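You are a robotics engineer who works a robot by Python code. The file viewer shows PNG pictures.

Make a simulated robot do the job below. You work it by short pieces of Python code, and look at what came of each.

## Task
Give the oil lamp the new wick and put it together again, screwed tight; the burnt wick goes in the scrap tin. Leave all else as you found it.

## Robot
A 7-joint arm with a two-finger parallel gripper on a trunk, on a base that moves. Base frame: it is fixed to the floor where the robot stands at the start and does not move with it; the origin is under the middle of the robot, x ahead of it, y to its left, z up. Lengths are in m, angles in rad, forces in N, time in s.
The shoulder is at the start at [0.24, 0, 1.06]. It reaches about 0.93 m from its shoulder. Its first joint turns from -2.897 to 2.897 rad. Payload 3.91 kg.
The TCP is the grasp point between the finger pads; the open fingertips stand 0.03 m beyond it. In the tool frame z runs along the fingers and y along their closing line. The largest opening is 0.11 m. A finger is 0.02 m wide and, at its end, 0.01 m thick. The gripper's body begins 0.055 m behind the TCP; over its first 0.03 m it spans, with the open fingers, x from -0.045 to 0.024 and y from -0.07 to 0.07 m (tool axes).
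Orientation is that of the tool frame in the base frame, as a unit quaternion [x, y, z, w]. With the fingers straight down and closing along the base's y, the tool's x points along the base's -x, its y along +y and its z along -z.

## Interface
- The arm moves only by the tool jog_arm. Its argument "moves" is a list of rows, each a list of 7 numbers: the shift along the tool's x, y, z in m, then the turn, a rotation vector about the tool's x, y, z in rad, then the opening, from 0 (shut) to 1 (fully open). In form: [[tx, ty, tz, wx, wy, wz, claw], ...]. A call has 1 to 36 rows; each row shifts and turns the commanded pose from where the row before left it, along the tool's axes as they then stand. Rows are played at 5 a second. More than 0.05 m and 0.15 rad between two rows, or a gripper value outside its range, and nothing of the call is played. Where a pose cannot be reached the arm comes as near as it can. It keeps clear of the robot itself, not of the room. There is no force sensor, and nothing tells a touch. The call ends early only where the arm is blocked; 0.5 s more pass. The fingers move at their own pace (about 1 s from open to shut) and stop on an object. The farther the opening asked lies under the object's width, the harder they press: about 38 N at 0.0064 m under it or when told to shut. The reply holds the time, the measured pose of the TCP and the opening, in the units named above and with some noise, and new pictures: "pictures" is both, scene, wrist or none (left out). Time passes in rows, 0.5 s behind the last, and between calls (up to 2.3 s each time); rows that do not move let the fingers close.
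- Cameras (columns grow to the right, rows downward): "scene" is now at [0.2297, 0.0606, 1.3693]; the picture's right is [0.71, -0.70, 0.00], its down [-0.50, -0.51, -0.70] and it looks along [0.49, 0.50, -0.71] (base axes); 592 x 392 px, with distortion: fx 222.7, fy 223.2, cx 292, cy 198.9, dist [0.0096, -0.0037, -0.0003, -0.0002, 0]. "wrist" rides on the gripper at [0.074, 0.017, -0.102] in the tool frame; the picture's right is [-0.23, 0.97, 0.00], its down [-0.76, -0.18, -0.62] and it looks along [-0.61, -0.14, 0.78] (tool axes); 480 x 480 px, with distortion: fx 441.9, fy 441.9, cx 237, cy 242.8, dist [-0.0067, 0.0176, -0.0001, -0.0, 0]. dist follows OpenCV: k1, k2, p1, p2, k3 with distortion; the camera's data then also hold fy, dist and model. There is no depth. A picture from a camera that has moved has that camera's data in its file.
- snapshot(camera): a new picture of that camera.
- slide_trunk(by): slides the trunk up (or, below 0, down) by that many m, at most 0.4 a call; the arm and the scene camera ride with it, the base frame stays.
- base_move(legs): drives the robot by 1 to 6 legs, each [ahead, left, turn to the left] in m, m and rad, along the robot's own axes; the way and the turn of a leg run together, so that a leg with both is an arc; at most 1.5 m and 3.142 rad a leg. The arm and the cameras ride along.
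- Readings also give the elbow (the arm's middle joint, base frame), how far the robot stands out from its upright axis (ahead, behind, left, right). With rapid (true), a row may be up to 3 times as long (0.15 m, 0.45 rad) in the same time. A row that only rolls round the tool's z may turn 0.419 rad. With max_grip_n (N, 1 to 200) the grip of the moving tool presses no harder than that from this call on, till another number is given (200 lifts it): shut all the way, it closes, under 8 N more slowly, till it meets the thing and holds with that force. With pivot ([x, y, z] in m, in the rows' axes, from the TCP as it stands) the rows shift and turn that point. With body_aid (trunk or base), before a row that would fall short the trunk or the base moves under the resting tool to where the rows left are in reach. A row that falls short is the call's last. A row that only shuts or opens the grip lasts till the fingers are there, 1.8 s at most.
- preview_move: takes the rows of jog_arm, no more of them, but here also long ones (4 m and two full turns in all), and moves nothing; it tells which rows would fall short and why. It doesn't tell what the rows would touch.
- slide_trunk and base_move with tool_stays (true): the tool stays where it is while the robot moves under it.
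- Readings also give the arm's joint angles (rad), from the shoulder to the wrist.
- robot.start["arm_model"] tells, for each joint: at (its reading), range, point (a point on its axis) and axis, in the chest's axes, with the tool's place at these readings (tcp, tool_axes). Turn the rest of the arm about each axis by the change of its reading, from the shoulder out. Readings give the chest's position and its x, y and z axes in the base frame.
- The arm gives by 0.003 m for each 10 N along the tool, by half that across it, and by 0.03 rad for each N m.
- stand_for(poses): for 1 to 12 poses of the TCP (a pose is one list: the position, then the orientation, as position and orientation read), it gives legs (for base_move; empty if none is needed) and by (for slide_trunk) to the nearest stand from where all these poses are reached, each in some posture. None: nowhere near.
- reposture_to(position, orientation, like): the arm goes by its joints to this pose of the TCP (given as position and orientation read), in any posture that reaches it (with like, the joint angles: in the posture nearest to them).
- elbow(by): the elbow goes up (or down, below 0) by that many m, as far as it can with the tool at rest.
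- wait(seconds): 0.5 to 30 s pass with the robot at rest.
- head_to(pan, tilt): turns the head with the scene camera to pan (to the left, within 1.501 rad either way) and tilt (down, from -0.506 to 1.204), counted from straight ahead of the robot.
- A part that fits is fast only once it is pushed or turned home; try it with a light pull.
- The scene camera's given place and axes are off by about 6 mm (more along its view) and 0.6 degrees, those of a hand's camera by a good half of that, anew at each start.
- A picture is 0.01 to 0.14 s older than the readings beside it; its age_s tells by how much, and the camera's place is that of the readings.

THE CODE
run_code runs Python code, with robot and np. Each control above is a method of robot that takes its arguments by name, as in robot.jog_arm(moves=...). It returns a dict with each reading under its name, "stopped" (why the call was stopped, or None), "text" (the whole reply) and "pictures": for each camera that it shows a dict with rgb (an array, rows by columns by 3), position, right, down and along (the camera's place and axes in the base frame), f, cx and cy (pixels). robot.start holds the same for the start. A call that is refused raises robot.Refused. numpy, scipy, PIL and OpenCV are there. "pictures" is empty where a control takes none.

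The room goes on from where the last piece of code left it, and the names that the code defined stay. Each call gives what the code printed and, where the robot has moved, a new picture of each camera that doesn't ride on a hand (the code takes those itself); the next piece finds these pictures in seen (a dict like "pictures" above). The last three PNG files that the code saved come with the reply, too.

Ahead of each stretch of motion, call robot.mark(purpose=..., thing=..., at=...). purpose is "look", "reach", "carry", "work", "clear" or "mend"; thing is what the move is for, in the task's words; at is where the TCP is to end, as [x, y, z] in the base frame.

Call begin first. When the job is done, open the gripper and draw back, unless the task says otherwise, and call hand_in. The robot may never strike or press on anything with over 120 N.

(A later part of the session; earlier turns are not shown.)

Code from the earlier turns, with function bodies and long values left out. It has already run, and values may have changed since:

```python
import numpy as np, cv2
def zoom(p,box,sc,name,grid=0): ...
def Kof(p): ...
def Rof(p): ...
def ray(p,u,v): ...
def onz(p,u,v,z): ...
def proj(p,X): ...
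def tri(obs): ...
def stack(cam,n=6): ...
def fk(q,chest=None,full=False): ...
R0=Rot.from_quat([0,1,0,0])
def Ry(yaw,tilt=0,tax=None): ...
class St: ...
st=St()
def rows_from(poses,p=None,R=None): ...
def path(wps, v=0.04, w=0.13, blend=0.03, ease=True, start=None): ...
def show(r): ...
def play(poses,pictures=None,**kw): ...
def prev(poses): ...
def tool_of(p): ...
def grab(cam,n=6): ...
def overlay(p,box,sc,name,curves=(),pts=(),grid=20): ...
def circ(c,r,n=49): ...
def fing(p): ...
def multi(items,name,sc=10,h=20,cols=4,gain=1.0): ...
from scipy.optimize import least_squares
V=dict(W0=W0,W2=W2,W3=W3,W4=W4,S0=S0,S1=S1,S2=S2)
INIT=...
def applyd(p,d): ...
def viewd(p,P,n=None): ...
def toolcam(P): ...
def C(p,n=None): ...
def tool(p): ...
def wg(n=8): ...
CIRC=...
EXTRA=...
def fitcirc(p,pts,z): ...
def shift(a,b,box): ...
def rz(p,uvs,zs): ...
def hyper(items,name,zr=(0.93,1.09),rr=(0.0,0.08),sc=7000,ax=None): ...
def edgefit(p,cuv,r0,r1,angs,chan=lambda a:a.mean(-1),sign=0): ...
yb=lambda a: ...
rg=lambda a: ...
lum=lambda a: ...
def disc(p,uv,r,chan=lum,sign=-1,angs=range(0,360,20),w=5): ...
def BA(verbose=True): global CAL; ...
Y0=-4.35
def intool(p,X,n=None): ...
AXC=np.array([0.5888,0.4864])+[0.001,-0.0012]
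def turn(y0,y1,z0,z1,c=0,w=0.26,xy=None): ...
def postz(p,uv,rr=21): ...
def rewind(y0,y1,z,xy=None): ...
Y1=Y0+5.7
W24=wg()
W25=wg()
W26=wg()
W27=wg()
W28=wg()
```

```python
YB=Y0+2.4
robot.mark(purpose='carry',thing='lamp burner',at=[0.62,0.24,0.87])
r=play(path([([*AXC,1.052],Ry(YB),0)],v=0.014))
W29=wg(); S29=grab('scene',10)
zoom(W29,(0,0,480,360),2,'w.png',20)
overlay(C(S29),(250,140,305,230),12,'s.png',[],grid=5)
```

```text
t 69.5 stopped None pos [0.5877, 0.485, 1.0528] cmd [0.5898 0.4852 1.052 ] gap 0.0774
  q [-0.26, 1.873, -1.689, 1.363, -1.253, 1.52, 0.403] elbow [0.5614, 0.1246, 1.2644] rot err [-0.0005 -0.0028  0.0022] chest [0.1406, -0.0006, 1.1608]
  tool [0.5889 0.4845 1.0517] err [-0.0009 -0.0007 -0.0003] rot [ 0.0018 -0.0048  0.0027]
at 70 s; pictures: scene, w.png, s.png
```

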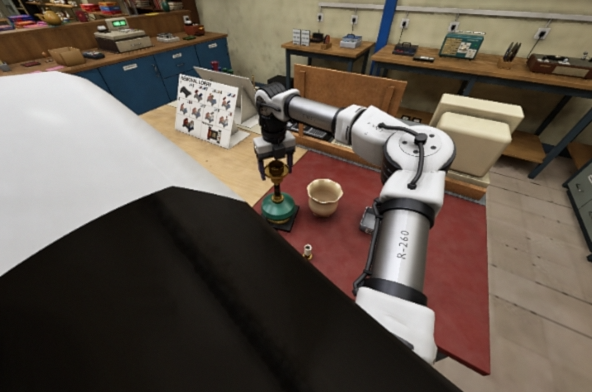

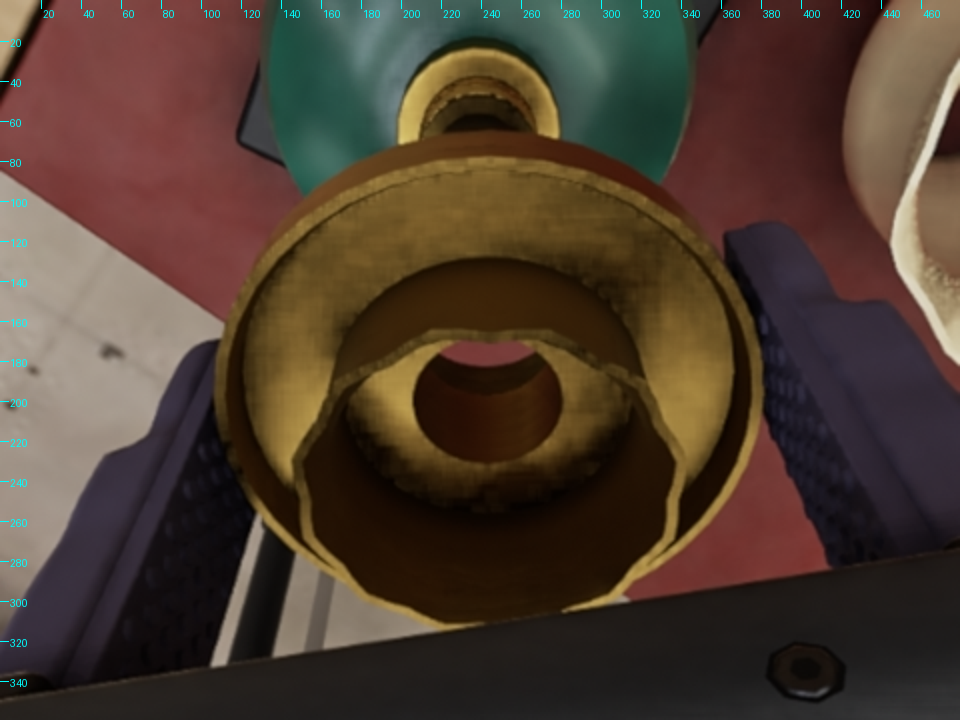

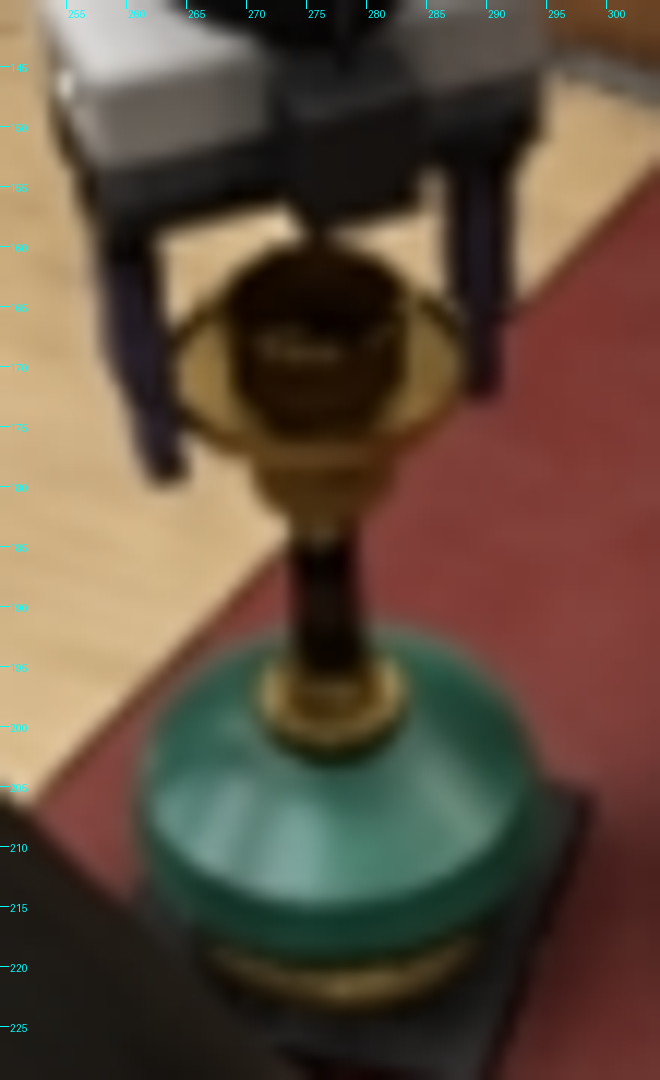

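```python
col=edgefit(W29,(239,62),34,46,[180,200,220,240,270,300,320,340,0],lambda a:a[...,0],-1)
for z in [0.915,0.92,0.925,0.93]: print(z,fitcirc(C(W29),col,z))
PC=np.array([0.63,0.235]); YP=-1.0
ps=path([([0.60,0.39,1.05],Ry(-1.65),0),([*PC,0.96],Ry(YP),0),([*PC,0.882],Ry(YP),0)],v=0.035,blend=0.03)
prev(ps)
ps+=path([([*PC,0.869],Ry(YP),0)],v=0.005,ease=False,start=ps[-1])
r=play(ps)
W30=wg(); S30=grab('scene',10)
zoom(W30,(0,0,480,360),2,'w.png',20)
overlay(C(S30),(250,170,380,275),8,'s.png',[circ([*PC,0.821],0.02)],grid=10)
print(shift(W29,W30,(170,140,320,200)))
```

```text
0.915 (array([0.58931569, 0.48611409]), np.float64(0.020958846309987497))
0.92 (array([0.59013701, 0.48735559]), np.float64(0.020518473191031637))
0.925 (array([0.59095833, 0.48859708]), np.float64(0.02007810007206667))
0.93 (array([0.59177965, 0.48983858]), np.float64(0.019637726953128726))
every row is in reach
t 72.9 stopped None pos [0.6309, 0.235, 0.8699] cmd [0.63  0.235 0.869] gap 0.0774
  q [0.4, 1.637, -1.847, 1.943, -1.606, 1.292, -0.606] elbow [0.5842, -0.1085, 1.1763] rot err [-0.0008  0.0027  0.0011] chest [0.1407, -0.0006, 1.1608]
  tool [0.6285 0.2348 0.8697] err [-0.0015 -0.0002  0.0007] rot [0.0004 0.0031 0.0029]
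(np.float32(-0.57), np.float32(-0.47), 0.589)
at 73 s; pictures: scene, w.png, s.png
```

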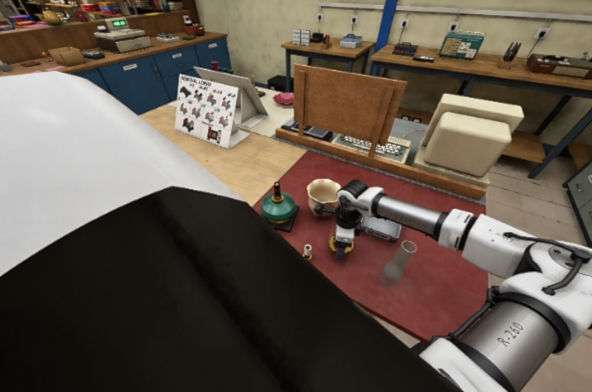

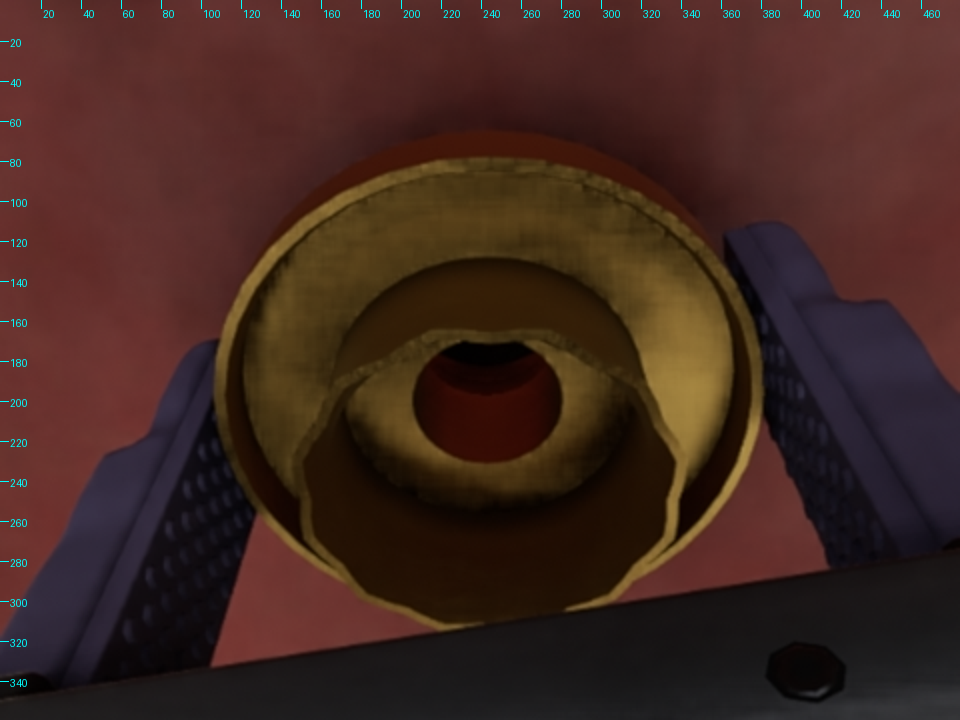

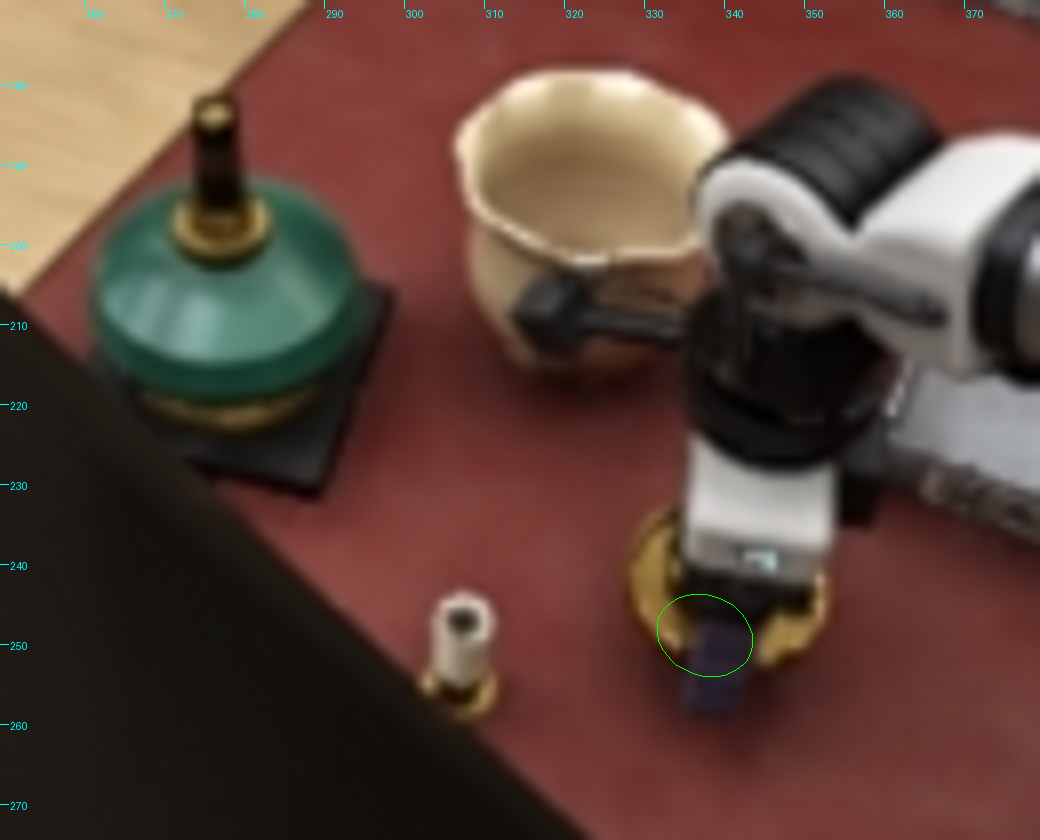

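```python
hyper([(C(S29),[(276.5,183),(272.5,181.5),(270.7,179),(280.5,181),(282,178.5)],'green'),
(C(W29),[(243,182),(225,178),(262,177)],'red'),(C(W29),[(243,196.5),(225,192),(262,191)],'blue'),(C(W29),[(206,200),(280.5,199),(243,231)],'cyan')],'h.png',zr=(0.98,1.06),rr=(0,0.05),sc=10000,ax=W29['tp'][:2]*0.5+AXC*0.5)
zoom(W29,(190,150,300,240),9,'w.png',10)
```

```text
at 73 s; pictures: h.png, w.png
```

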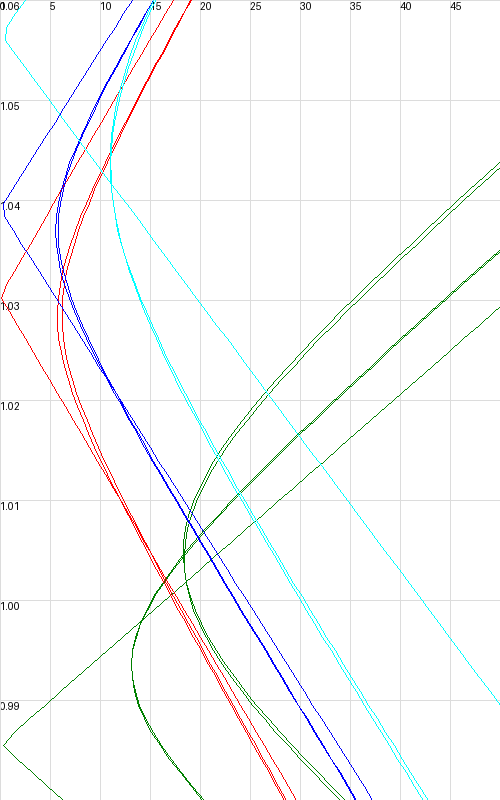

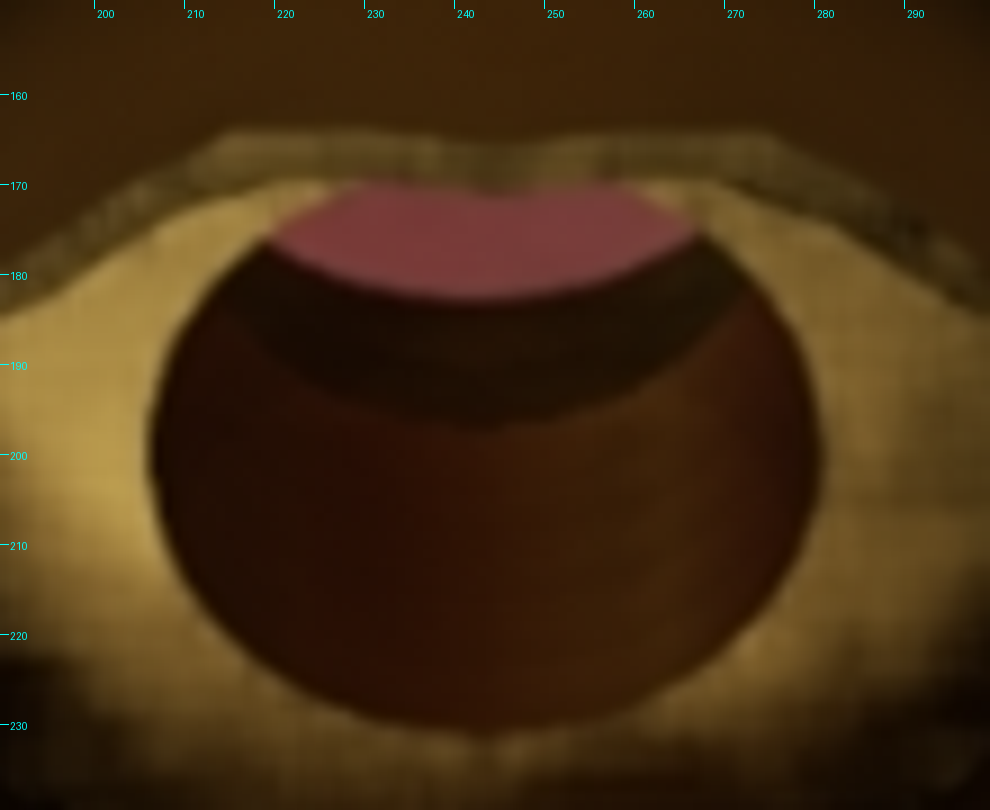

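```python
r=play([([*PC,0.8675],Ry(YP),0),([*PC,0.866],Ry(YP),0)])
W31=wg()
print(shift(W30,W31,(170,140,320,200)))
```

```text
t 73.7 stopped None pos [0.63, 0.2364, 0.869] cmd [0.63  0.235 0.866] gap 0.0774
  q [0.396, 1.634, -1.848, 1.939, -1.609, 1.29, -0.606] elbow [0.5848, -0.1074, 1.1747] rot err [-0.0018  0.001   0.0011] chest [0.1404, -0.0007, 1.1609]
  tool [0.6301 0.2363 0.868 ] err [0.0001 0.0013 0.002 ] rot [-0.002   0.0023  0.0006]
(np.float32(-0.04), np.float32(-0.05), 0.986)
at 74 s; pictures: scene
```

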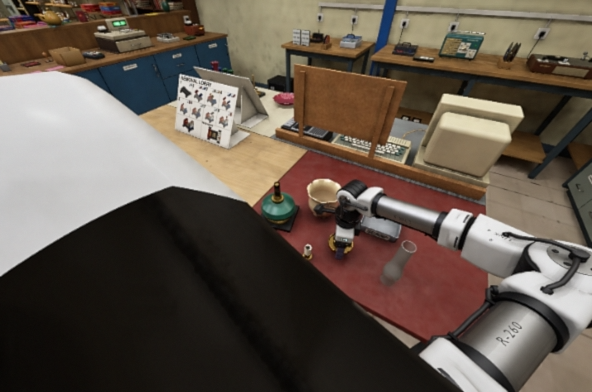

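```python
BU_PARK=W31['tp'].copy()
robot.mark(purpose='clear',thing='lamp burner',at=[0.63,0.235,0.93])
p=np.array([*PC,0.868]); R=Ry(YP)
r=play([(p,R,0.68),(p,R,0.9),(p,R,0.9),(p,R,0.9)]+path([([*PC,0.935],R,0.9)],v=0.03,start=(p,R,0.9)))
W32=wg()
robot.mark(purpose='reach',thing='burnt wick',at=[0.589,0.486,0.982])
r=play(path([([0.605,0.37,1.04],Ry(-0.45),0.5),([*AXC,1.04],Ry(0),0.40)],v=0.04,blend=0.04))
W33=wg(); S33=grab('scene',6)
overlay(C(W33),(130,0,350,220),4,'w.png',[],[CAL['post']],grid=10)
zoom(W32,(100,0,380,280),3,'w2.png',20)
```

```text
t 75.9 stopped None pos [0.6307, 0.2349, 0.9357] cmd [0.63  0.235 0.935] gap 0.0995
  q [0.426, 1.726, -1.73, 1.97, -1.485, 1.367, -0.621] elbow [0.5816, -0.1182, 1.2123] rot err [-0.0018  0.001   0.0011] chest [0.1405, -0.0006, 1.1608]
  tool [0.6301 0.2348 0.9363] err [ 0.0001 -0.0002  0.0013] rot [-0.0003  0.0004  0.0029]
t 78.4 stopped None pos [0.5906, 0.4848, 1.0404] cmd [0.5898 0.4852 1.04  ] gap 0.0443
  q [-0.26, 1.768, -1.595, 1.356, -1.374, 1.593, -1.527] elbow [0.5725, 0.1264, 1.2291] rot err [-0.004  0.     0.002] chest [0.1406, -0.0006, 1.1608]
  tool [0.5911 0.4842 1.0399] err [ 0.0013 -0.001  -0.0001] rot [-0.0032 -0.0012  0.0001]
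at 78 s; pictures: scene, w.png, w2.png
```

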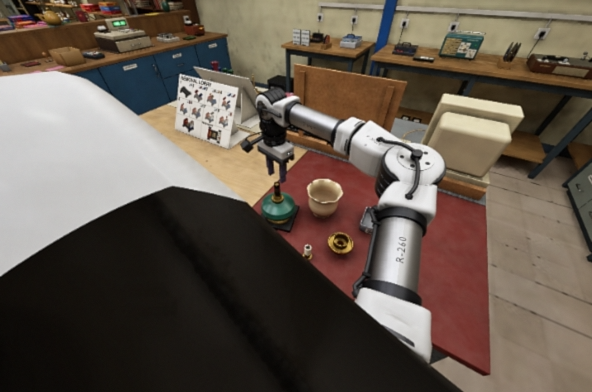

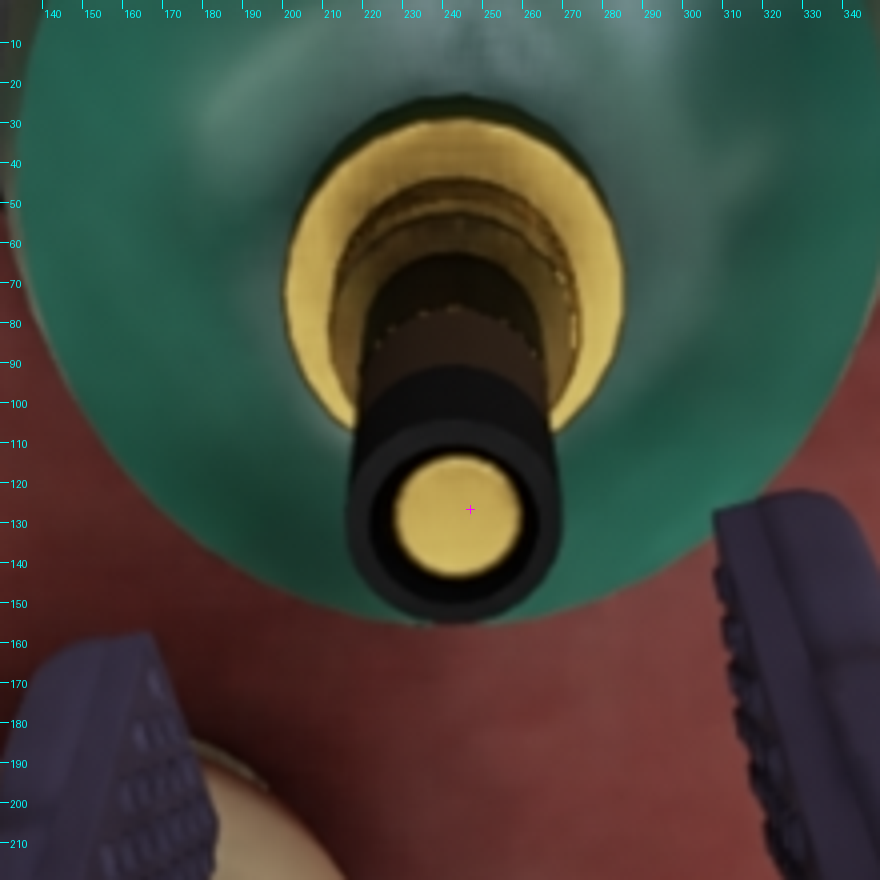

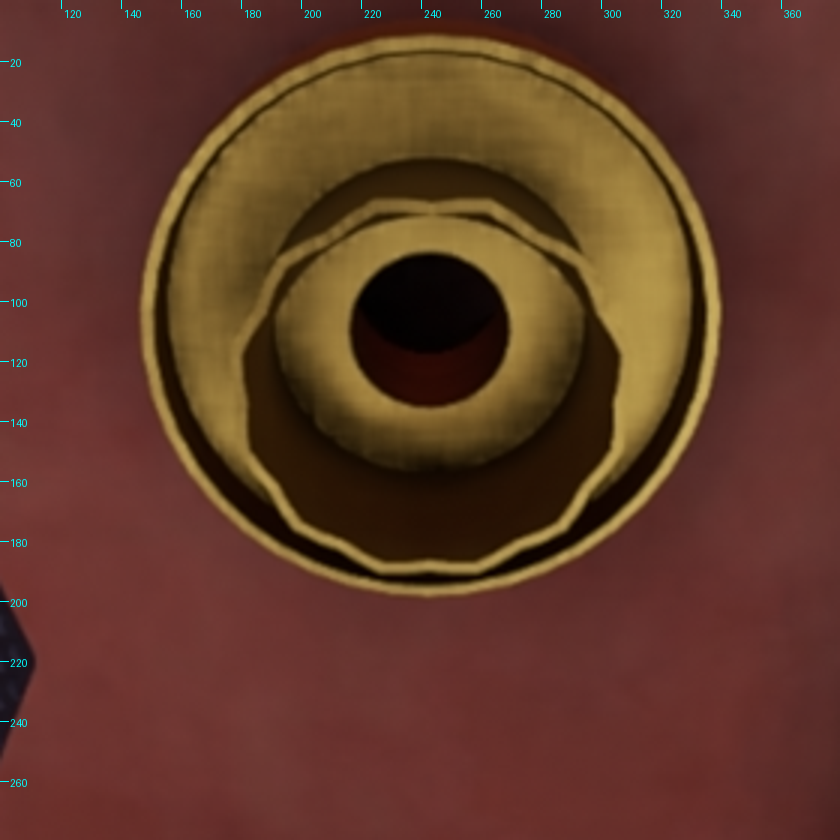

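```python
V['W33']=W33; V['W29']=W29
d=disc(W33,(243.7,128.3),15.5,w=3); print(d[:4]); CIRC.append(('post','rp','W33',[tuple(x) for x in d[4][::3]],.5))
col33=edgefit(W33,(242.7,71),38,47,[130,150,170,190,210,240,270,300,330,350,10,30,45],lambda a:a[...,0],-1)
CIRC+=[('col','rcol','W33',col33,.6),('col','rcol','W29',col,.6)]
INIT.update(col=[.5888,.4865,.916],rcol=[.021]); EXTRA.append(lambda P:(P['col'][:2]-P['post'][:2])/.0001)
BA()
print('post',intool(W33,CAL['post'],'W33').round(4),'col',intool(W33,CAL['col'],'W33').round(4),CAL['v_W33'].round(4))
for z in [0.925,0.93,0.935]: print('flange',z,fitcirc(C(W33,'W33'),[(211.7,82),(274.3,82),(243,52.3),(220,61),(265,60)],z))
for z in [0.982,0.984,0.986]: print('top',z,fitcirc(C(W33,'W33'),[(216,130),(270.3,130),(243.3,155.3),(243.3,104.3)],z),fitcirc(C(W33,'W33'),[(222.3,130),(264.3,130),(243.3,150),(243.3,110.3)],z)[1])
```

```text
(243.87, 128.57, 29.8, 31.1)
cost 34.369963956534214 n 160
post [0.589  0.4865 0.982 ] +- [0.0003 0.0003 0.0016]
wick [0.5381 0.293  0.8708] +- [0.0006 0.0008 0.0021]
p1 [0.5645 0.4013 0.831 ] +- [0.0008 0.0007 0.0025]
p2 [0.5028 0.5111 0.8309] +- [0.0009 0.0008 0.0025]
p3 [0.614 0.572 0.831] +- [0.0009 0.0007 0.0026]
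ctop [0.5891 0.4861 1.1382] +- [0.0009 0.0003 0.0019]
rc [0.0171] +- [0.0002]
rci [0.015] +- [0.0002]
t1 [0.788  0.1157 0.8536] +- [0.0025 0.0028 0.0038]
t2 [0.7508 0.2321 0.8536] +- [0.0021 0.0021 0.0038]
t4 [0.8769 0.1445 0.8536] +- [0.0031 0.0027 0.0038]
wb [0.5382 0.2929 0.8208] +- [0.0006 0.0008 0.0023]
rf [0.0146] +- [0.0002]
rp [0.006] +- [0.0001]
gal [0.5889 0.4862 0.9639] +- [0.0003 0.0003 0.0017]
rg [0.0394] +- [0.0003]
col [0.5891 0.4865 0.9188] +- [0.0003 0.0003 0.0019]
rcol [0.0207] +- [0.0002]
dw [-0.0019  0.0021  0.0026  0.0018  0.0003 -0.0014] +- [0.0002 0.001  0.0013 0.002  0.0015 0.0013]
ds [ 0.0034 -0.0011 -0.0044  0.0008  0.0084  0.0049] +- [0.003  0.0031 0.004  0.0044 0.0043 0.0046]
fg [0.0098 0.0012 0.0304] +- [0.0001 0.0003 0.0015]
 big ('gal', 'rg', 'W19') [ 1.  -0.2  0.1  0.7 -0.  -1.  -0.6 -2.2  2.3 -1.8]
post [0.0017 0.0013 0.0578] col [0.0018 0.0016 0.1211] [-0.0003  0.0011 -0.     -0.0003  0.0004 -0.    ]
flange 0.925 (array([0.59168188, 0.48577765]), np.float64(0.015263320197113218))
flange 0.93 (array([0.59000429, 0.48612063]), np.float64(0.01490948014154568))
flange 0.935 (array([0.5883267, 0.4864636]), np.float64(0.014555640086038709))
top 0.982 (array([0.58971717, 0.48594   ]), np.float64(0.010366665770643444)) 0.008046922437991925
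top 0.984 (array([0.58882985, 0.48612442]), np.float64(0.010236005372149533)) 0.007945499847918966
top 0.986 (array([0.58794253, 0.48630885]), np.float64(0.010105344973685348)) 0.007844077257939015
at 78 s; pictures: none, as the robot has not moved
```

```python
AW=np.array([0.5883,0.4863])
p=np.array([*AW,0.980])
r=play(path([(p,R0,0.30)],v=0.02)+[(p,R0,0.23),(p,R0,0),(p,R0,0),(p,R0,0),(p,R0,0)],max_grip_n=15)
W34=wg()
robot.mark(purpose='carry',thing='burnt wick',at=[0.812,0.19,0.875])
r=play(path([([*AW,1.05],R0,0)],v=0.016))
W35=wg(); S35=grab('scene',6)
overlay(C(W34),(130,0,350,300),3,'w.png',[],[CAL['post']],grid=10)
overlay(C(W35),(130,0,350,300),3,'w2.png',[],[CAL['post']],grid=10)
overlay(C(S35),(250,140,305,230),10,'s.png',[],grid=5)
```

```text
t 81.7 stopped None pos [0.5904, 0.4857, 0.9804] cmd [0.5883 0.4863 0.98  ] gap 0.0205
  q [-0.257, 1.693, -1.655, 1.384, -1.436, 1.51, -1.513] elbow [0.576, 0.1266, 1.203] rot err [0.004 0.    0.002] chest [0.1406, -0.0006, 1.1608]
  tool [0.5907 0.487  0.9812] err [0.0024 0.0007 0.0012] rot [0.0035 0.0014 0.0034]
t 83.4 stopped None pos [0.5892, 0.4871, 1.0508] cmd [0.5883 0.4863 1.05  ] gap 0.0205
  q [-0.265, 1.782, -1.581, 1.349, -1.363, 1.604, -1.527] elbow [0.5718, 0.1244, 1.2373] rot err [0.004 0.    0.002] chest [0.1406, -0.0006, 1.1608]
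  tool [0.5886 0.4864 1.0516] err [0.0003 0.0001 0.0016] rot [0.0026 0.0004 0.0019]
at 83 s; pictures: scene, w.png, w2.png, s.png
```

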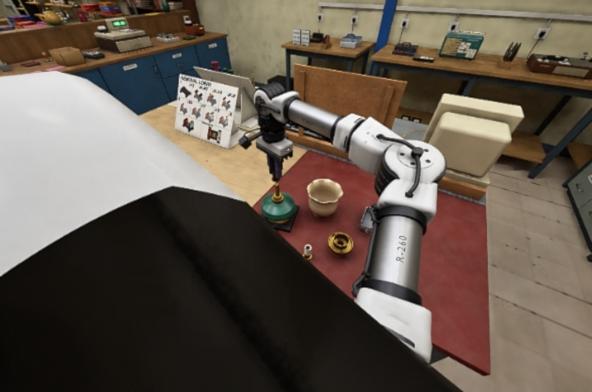

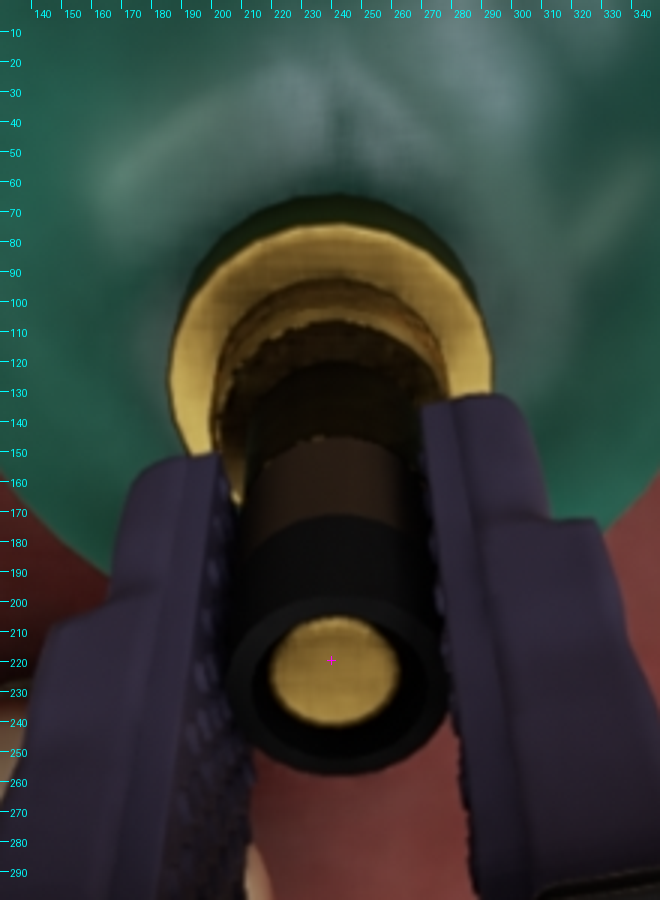

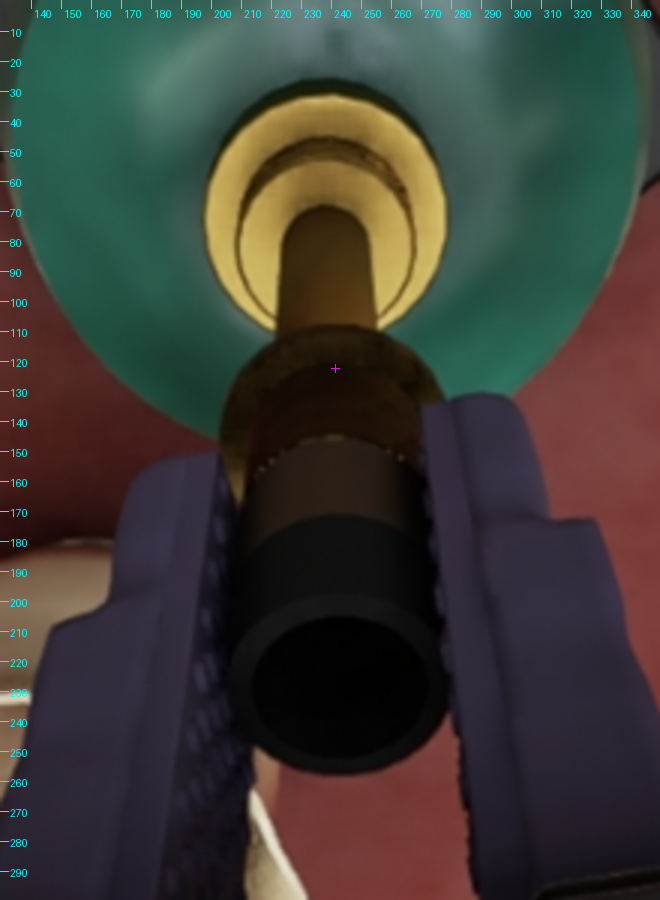

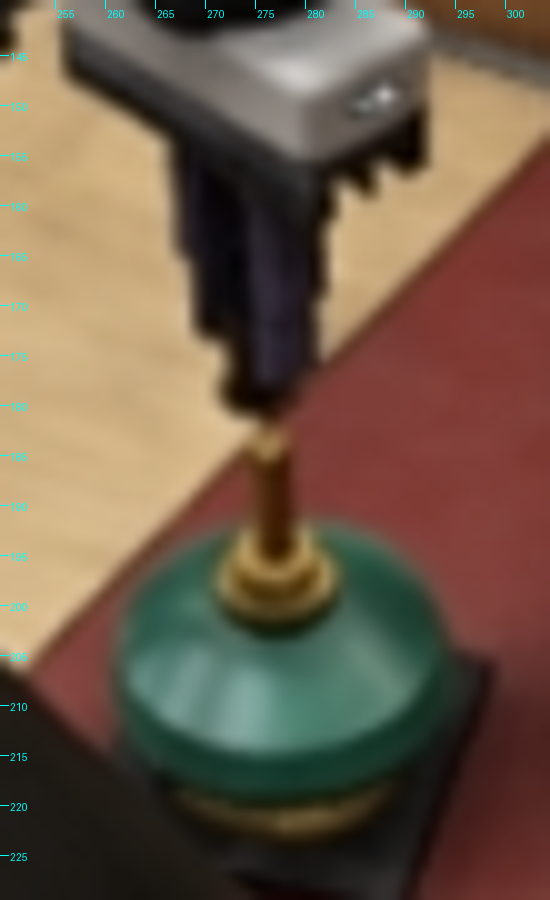

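```python
TIN=np.array([0.813,0.189])
ps=path([([0.77,0.25,1.03],R0,0),([*TIN,0.96],R0,0),([*TIN,0.885],R0,0)],v=0.04,blend=0.03)
prev(ps)
ps+=path([([*TIN,0.872],R0,0)],v=0.007,ease=False,start=ps[-1])
r=play(ps)
W36=wg(); S36=grab('scene',6)
zoom(W36,(0,0,480,360),2,'w.png',20)
```

```text
every row is in reach
t 87.0 stopped None pos [0.8128, 0.1892, 0.8722] cmd [0.813 0.189 0.872] gap 0.0205
  q [0.346, 1.529, -1.742, 1.335, -1.571, 1.395, -2.152] elbow [0.5909, -0.0906, 1.1406] rot err [0.004 0.    0.002] chest [0.1407, -0.0006, 1.1608]
  tool [0.8124 0.1881 0.872 ] err [-0.0006 -0.0009 -0.    ] rot [0.0026 0.0003 0.0017]
at 87 s; pictures: scene, w.png
```

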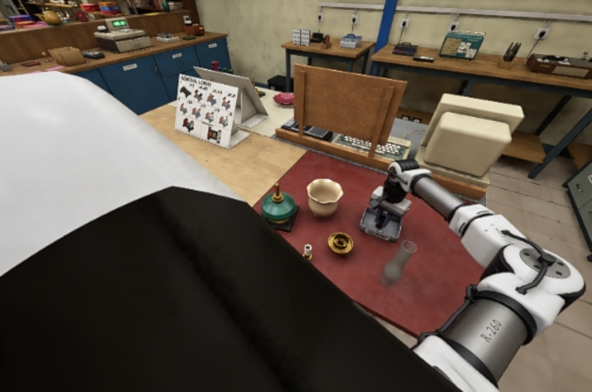

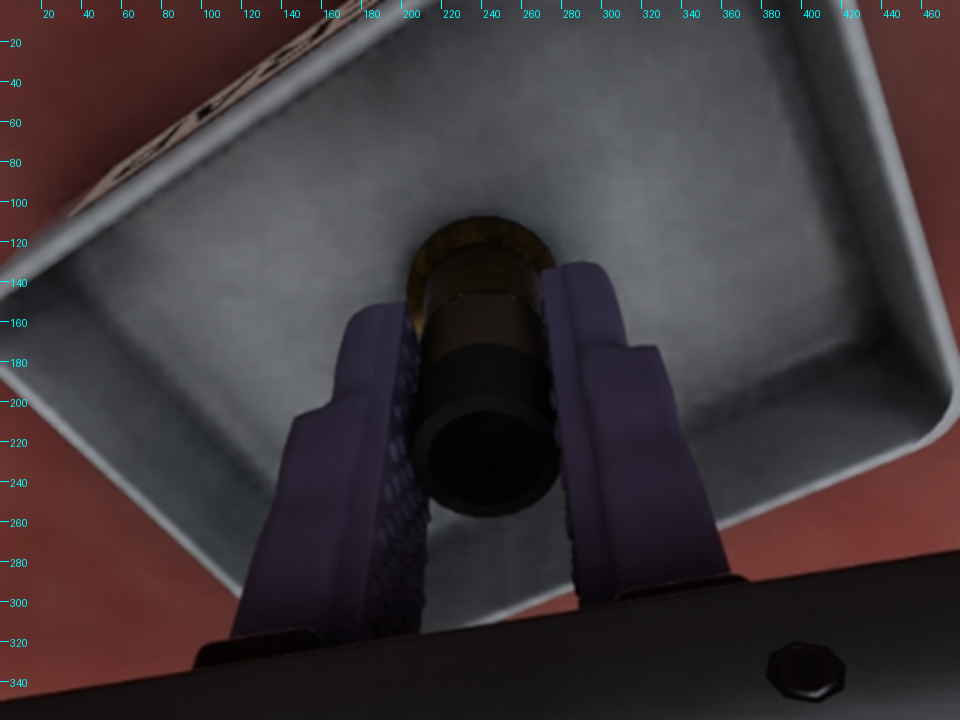

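```python
robot.mark(purpose='clear',thing='burnt wick',at=[0.813,0.189,0.94])
p=np.array([*TIN,0.8715])
r=play([(p,R0,0.15),(p,R0,0.38),(p,R0,0.38),(p,R0,0.38)]+path([([*TIN,0.925],R0,0.38)],v=0.03,start=(p,R0,0.38)))
W37=wg(3)
robot.mark(purpose='reach',thing='new wick',at=[0.538,0.293,0.869])
NW=CAL['wick'][:2].copy()
r=play(path([([0.75,0.205,0.955],R0,0.38),([0.60,0.265,0.955],R0,0.38),([*NW,0.925],R0,0.38)],v=0.04,blend=0.04))
W38=wg(); S38=grab('scene',6)
zoom(W37,(0,0,480,360),2,'w2.png',20)
overlay(C(W38),(160,30,330,200),6,'w.png',[circ(CAL['wick'],0.0102),circ(CAL['wb'],0.0146)],grid=10)
```

```text
t 89.7 stopped None pos [0.8134, 0.1907, 0.9266] cmd [0.813 0.189 0.925] gap 0.0415
  q [0.353, 1.6, -1.689, 1.356, -1.515, 1.461, -2.145] elbow [0.5929, -0.0935, 1.1678] rot err [0.004 0.    0.002] chest [0.1406, -0.0006, 1.1608]
  tool [0.8147 0.1903 0.926 ] err [0.0017 0.0013 0.001 ] rot [ 0.0014 -0.0016  0.0038]
t 92.3 stopped None pos [0.5374, 0.2939, 0.9287] cmd [0.5381 0.293  0.925 ] gap 0.0415
  q [0.265, 1.662, -1.684, 2.103, -1.55, 1.426, -1.312] elbow [0.5951, -0.0585, 1.1839] rot err [ 0.004 -0.002  0.002] chest [0.1405, -0.0006, 1.1562]
  tool [0.5378 0.293  0.9281] err [-0.0003  0.      0.0031] rot [ 0.0021 -0.0001  0.0012]
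at 92 s; pictures: scene, w2.png, w.png
```

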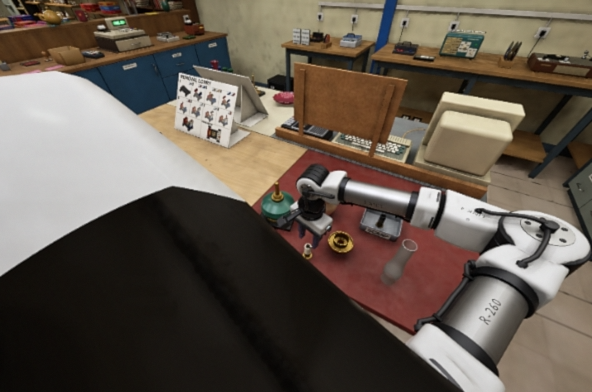

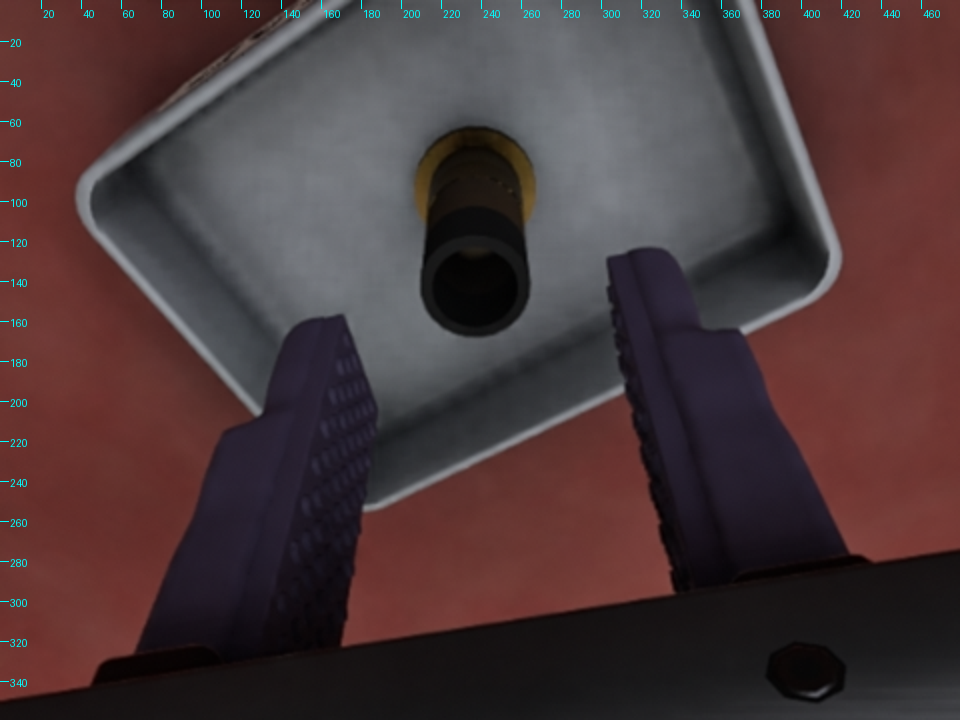

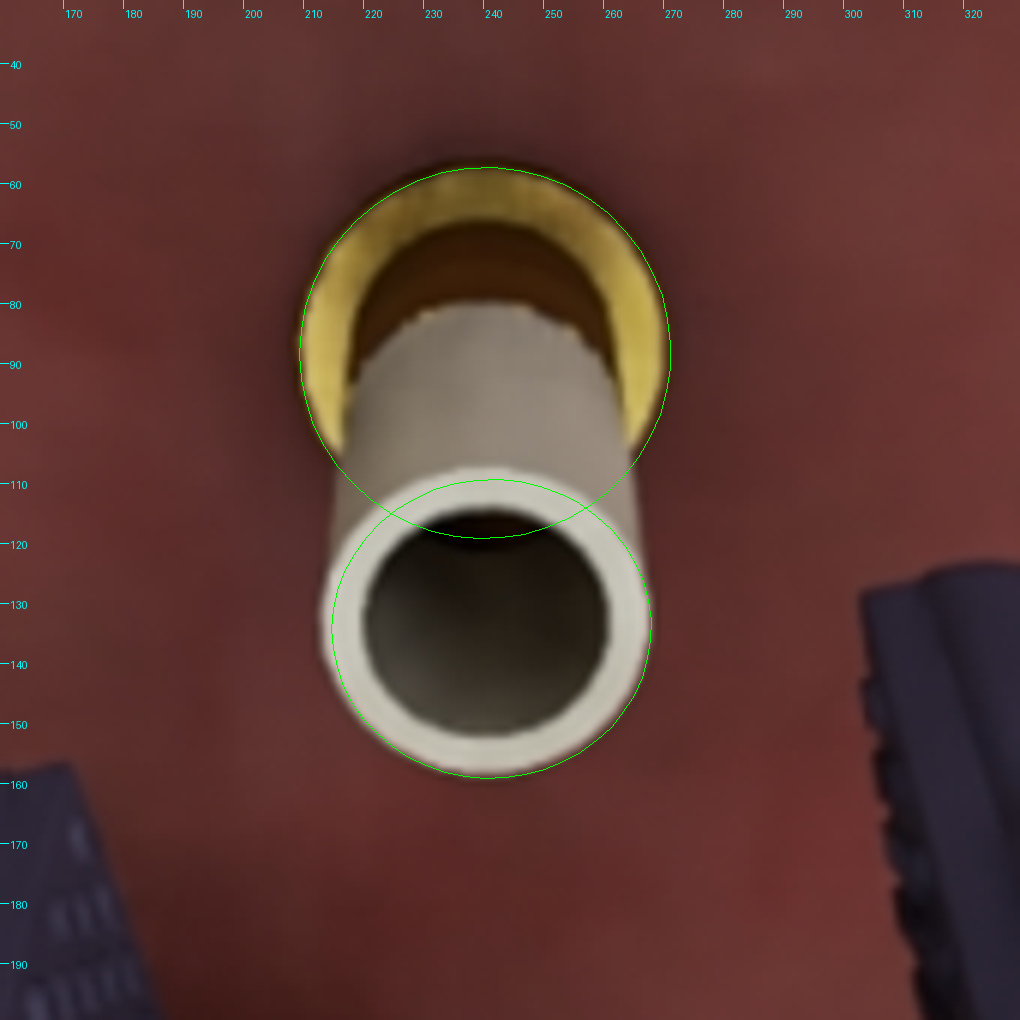

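```python
p=np.array([NW[0]-0.0003,NW[1]-0.0003,0.8665])
r=play(path([(p,R0,0.30)],v=0.02)+[(p,R0,0.23),(p,R0,0),(p,R0,0),(p,R0,0),(p,R0,0)],max_grip_n=15)
W39=wg()
overlay(C(W39),(170,80,320,280),5,'w.png',[circ(CAL['wick'],0.0102),circ(CAL['wb'],0.0146)],grid=10)
```

```text
t 95.5 stopped None pos [0.538, 0.2923, 0.8682] cmd [0.5378 0.2927 0.8665] gap 0.0201
  q [0.248, 1.588, -1.812, 2.079, -1.674, 1.353, -1.304] elbow [0.5971, -0.0526, 1.1552] rot err [0.002 0.    0.002] chest [0.1403, -0.0006, 1.1565]
  tool [0.5381 0.2919 0.8661] err [ 0.0003 -0.0008 -0.0004] rot [0.0022 0.0009 0.0033]
at 96 s; pictures: scene, w.png
```

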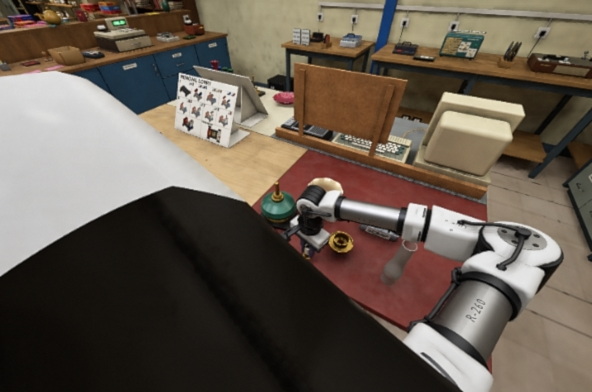

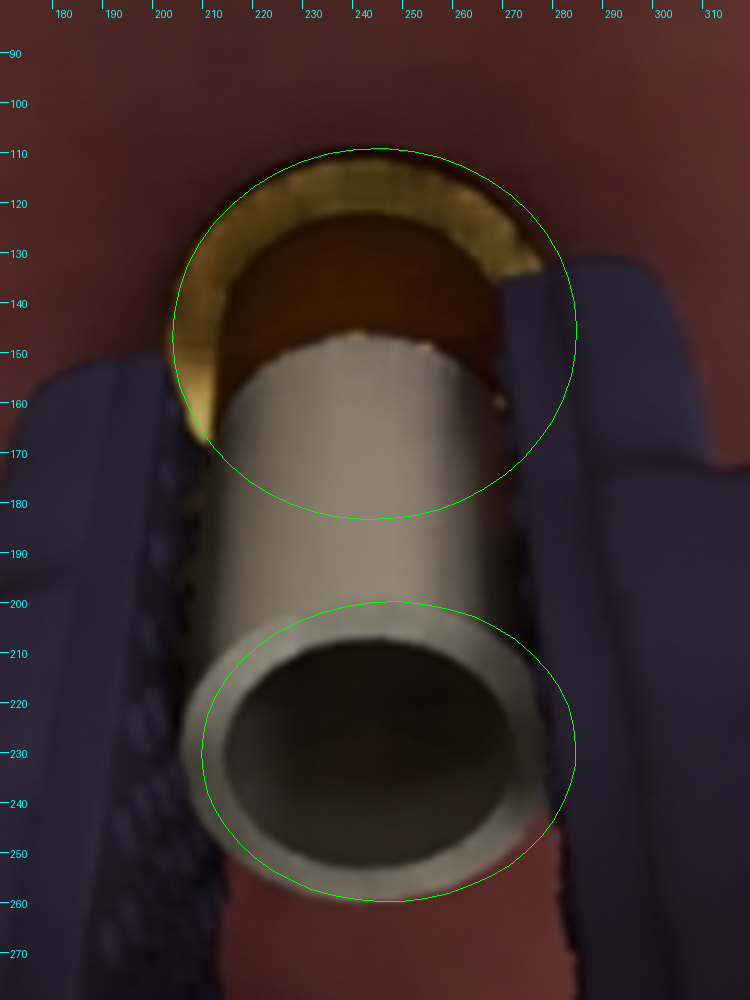

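```python
robot.mark(purpose='carry',thing='new wick',at=[0.589,0.486,0.980])
r=play(path([([NW[0]+0.002,NW[1]+0.01,0.96],R0,0),([0.568,0.41,1.05],R0,0),([*AW,1.042],R0,0)],v=0.04,blend=0.035))
W40=wg(); S40=grab('scene',6)
tc=toolcam(CAL)
def held(p):
    top=edgefit(p,(243,230),20,33,range(0,360,30),lambda a:a.mean(-1),1)
    fl=edgefit(p,(242,147),32,43,[175,190,210,230,250,270,290,310,330],lambda a:a[...,1]-a[...,2],-1)
    return top,fl
def colin(p,uv,rr,angs):
    e=edgefit(p,uv,rr-6,rr+6,angs,lambda a:a[...,0],-1); return e
overlay(C(W40),(170,10,320,280),4,'w.png',[circ(CAL['col'],CAL['rcol'][0])],grid=10)
print(shift(W39,W40,(215,195,270,262)))
```

```text
t 97.9 stopped None pos [0.5914, 0.4839, 1.0438] cmd [0.5883 0.4863 1.042 ] gap 0.0201
  q [-0.257, 1.775, -1.576, 1.354, -1.368, 1.609, -1.529] elbow [0.5717, 0.1238, 1.2308] rot err [0.002 0.002 0.002] chest [0.1404, -0.0006, 1.1565]
  tool [0.5897 0.4828 1.0446] err [ 0.0014 -0.0035  0.0026] rot [0.0017 0.002  0.0016]
(np.float32(-0.12), np.float32(0.07), 0.968)
at 98 s; pictures: scene, w.png
```

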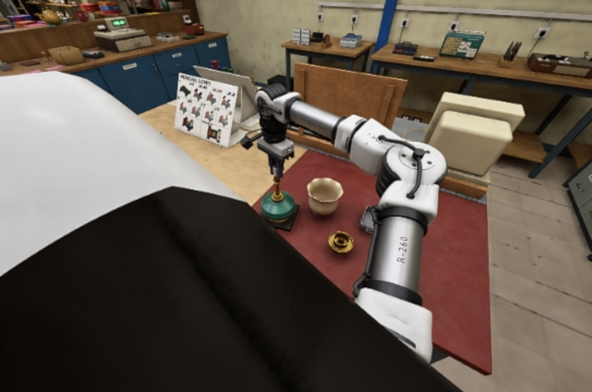

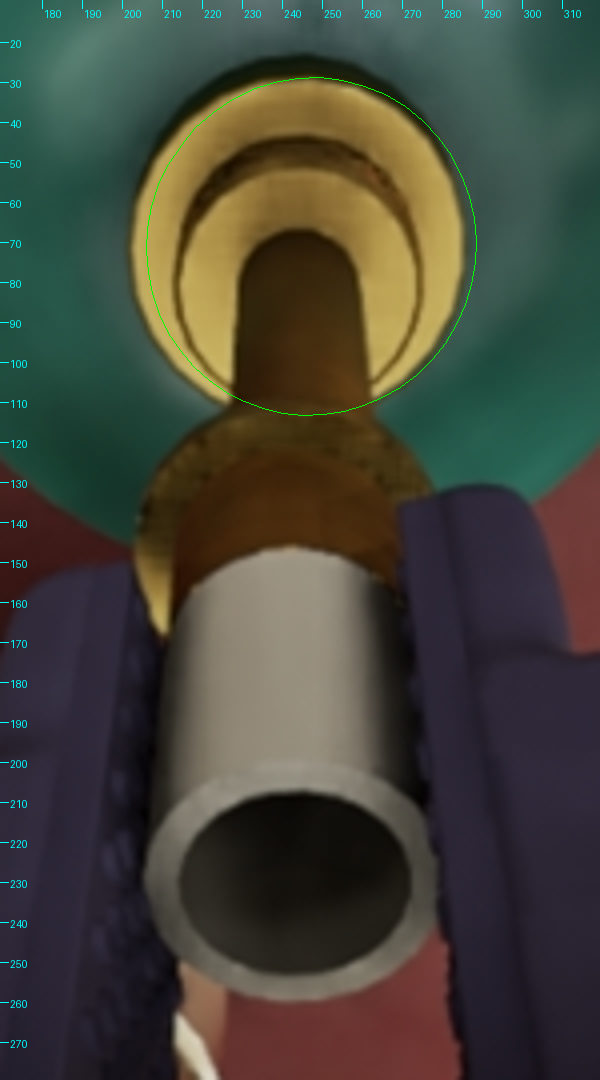

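```python
tc=toolcam(CAL)
def ringfit(p,pts,rad,z0,zsd=0.001,sg=0.5):
    # circle of known radius square to the tool's z; returns centre in the tool frame
    def f(x):
        X=np.array([onz(tc,u,v,x[2]) for u,v in pts]); dist=np.linalg.norm(X-tc['position'],axis=1)
        return np.r_[(np.linalg.norm(X[:,:2]-x[:2],axis=1)-rad)/dist*442/sg,(x[2]-z0)/zsd]
    s_=least_squares(f,[0,0,z0],x_scale=1e-3); return s_.x.round(4),round(float(np.std(s_.fun[:-1])*sg),2)
def collar(p,uv,rr,angs=(130,150,170,190,210,240,270,300,330,350,10,30,45)):
    e=colin(p,uv,rr,list(angs)); z=(p['tp'][2]+st.last['position'][2])/2-CAL['col'][2]
    return ringfit(p,e,CAL['rcol'][0],z)
c40=collar(W40,(244,71),42); print('collar',c40)
top,fl=held(W40); print(np.round(fl,1))
print('wick top',ringfit(W40,top,0.0079,-0.0038,0.001))
fl39=edgefit(W39,(242,147),32,43,[175,190,210,230,250,270,290,310,330],lambda a:a[...,1]-a[...,2],-1)
print('flange',ringfit(W39,fl39,0.0143,0.0462,0.001), fitcirc(tc,fl39,0.0462))
fl38=edgefit(W38,(240,88),25,36,[160,175,190,210,230,250,270,290,310,330,350,10,25],lambda a:a[...,1]-a[...,2],-1)
print(fitcirc(C(W38),fl38,0.8208))
top38=edgefit(W38,(240.5,133),15,24,range(0,360,30),lambda a:a.mean(-1),1); print(fitcirc(C(W38),top38,0.8708))
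# reference: the old wick seated and gripped
c34=ringfit(W34,colin(W34,(240,125),53,[165,180,200,220,245,270,295,320,340,355]),CAL['rcol'][0],0.9808-CAL['col'][2]); print('seated collar',c34)
```

```text
collar (array([0.0007, 0.0018, 0.1251]), 0.23)
[[203.3 150.4]
 [204.8 140.4]
 [208.9 127.9]
 [217.8 118.2]
 [229.8 113.4]
 [242.  110.4]
 [256.6 106.8]
 [266.8 117.4]
 [274.7 128.1]]
wick top (array([-0.0001,  0.    , -0.0042]), 0.19)
flange (array([-0.001 , -0.0001,  0.0468]), 0.3) (array([-4.86780298e-04, -8.89894953e-05]), np.float64(0.014053442087231067))
(array([0.53771984, 0.29279676]), np.float64(0.014157477722283509))
(array([0.5374944, 0.2927248]), np.float64(0.007850692556550389))
seated collar (array([ 0.0005, -0.0006,  0.0618]), 0.36)
at 98 s; pictures: none, as the robot has not moved
```

```python
A2=AW+[-0.001,0.0018]
r=play([([*A2,1.039],R0,0),([*A2,1.034],R0,0),([*A2,1.031],R0,0)])
W41=wg()
c41=collar(W41,(240,79),43); print('collar',c41,shift(W40,W41,(215,195,270,262)))
overlay(C(W41),(170,10,320,280),4,'w.png',[],grid=10)
```

```text
t 98.9 stopped None pos [0.5872, 0.4878, 1.0326] cmd [0.5873 0.4881 1.031 ] gap 0.0201
  q [-0.264, 1.761, -1.588, 1.36, -1.382, 1.593, -1.52] elbow [0.5689, 0.124, 1.2216] rot err [0.002 0.    0.002] chest [0.1403, -0.0006, 1.1565]
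  tool [0.5879 0.4865 1.0323] err [ 0.0006 -0.0016  0.0013] rot [0.0017 0.0016 0.0009]
collar (array([-0.0016, -0.0012,  0.1134]), 0.29) (np.float32(-0.12), np.float32(-0.06), 0.992)
at 99 s; pictures: scene, w.png
```

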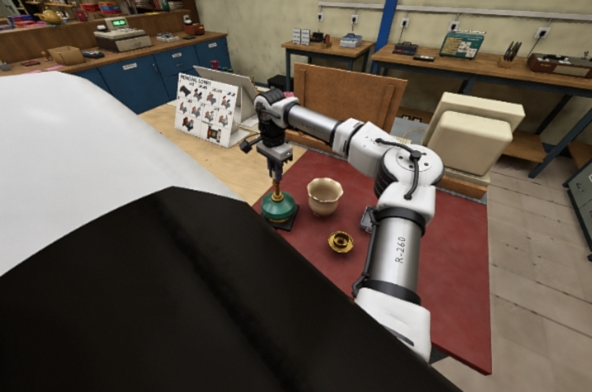

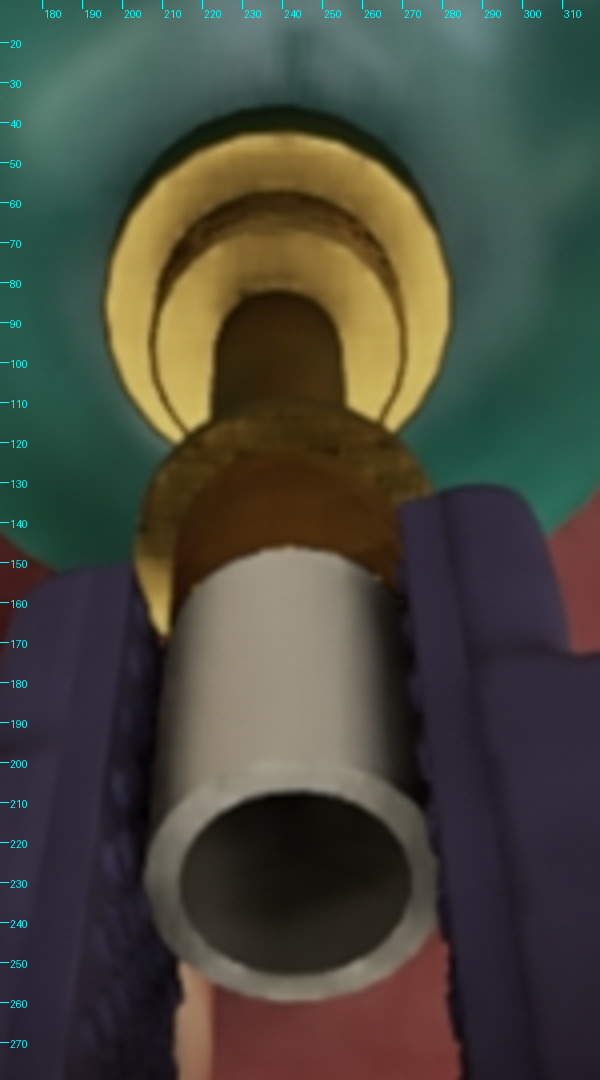

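```python
A2=np.array([0.5883,0.4871])
r=play([([*A2,1.0308],R0,0),([*A2,1.029],R0,0),([*A2,1.025],R0,0),([*A2,1.020],R0,0),([*A2,1.015],R0,0)])
W42=wg()
c42=collar(W42,(240,94),46,(150,170,190,210,240,270,300,330,350,10,30)); print('collar',c42,shift(W40,W42,(215,195,270,262)))
overlay(C(W42),(170,10,320,280),4,'w.png',[],grid=10)
```

```text
t 100.2 stopped None pos [0.5885, 0.4864, 1.0165] cmd [0.5883 0.4871 1.015 ] gap 0.0201
  q [-0.26, 1.74, -1.606, 1.37, -1.398, 1.573, -1.518] elbow [0.5741, 0.1248, 1.2124] rot err [-0.002  0.     0.004] chest [0.1404, -0.0007, 1.1565]
  tool [0.5882 0.4857 1.0174] err [-0.0001 -0.0014  0.0024] rot [0.0012 0.0013 0.0037]
collar (array([-0.0009, -0.0003,  0.0973]), 0.17) (np.float32(0.05), np.float32(-0.06), 0.988)
at 100 s; pictures: scene, w.png
```

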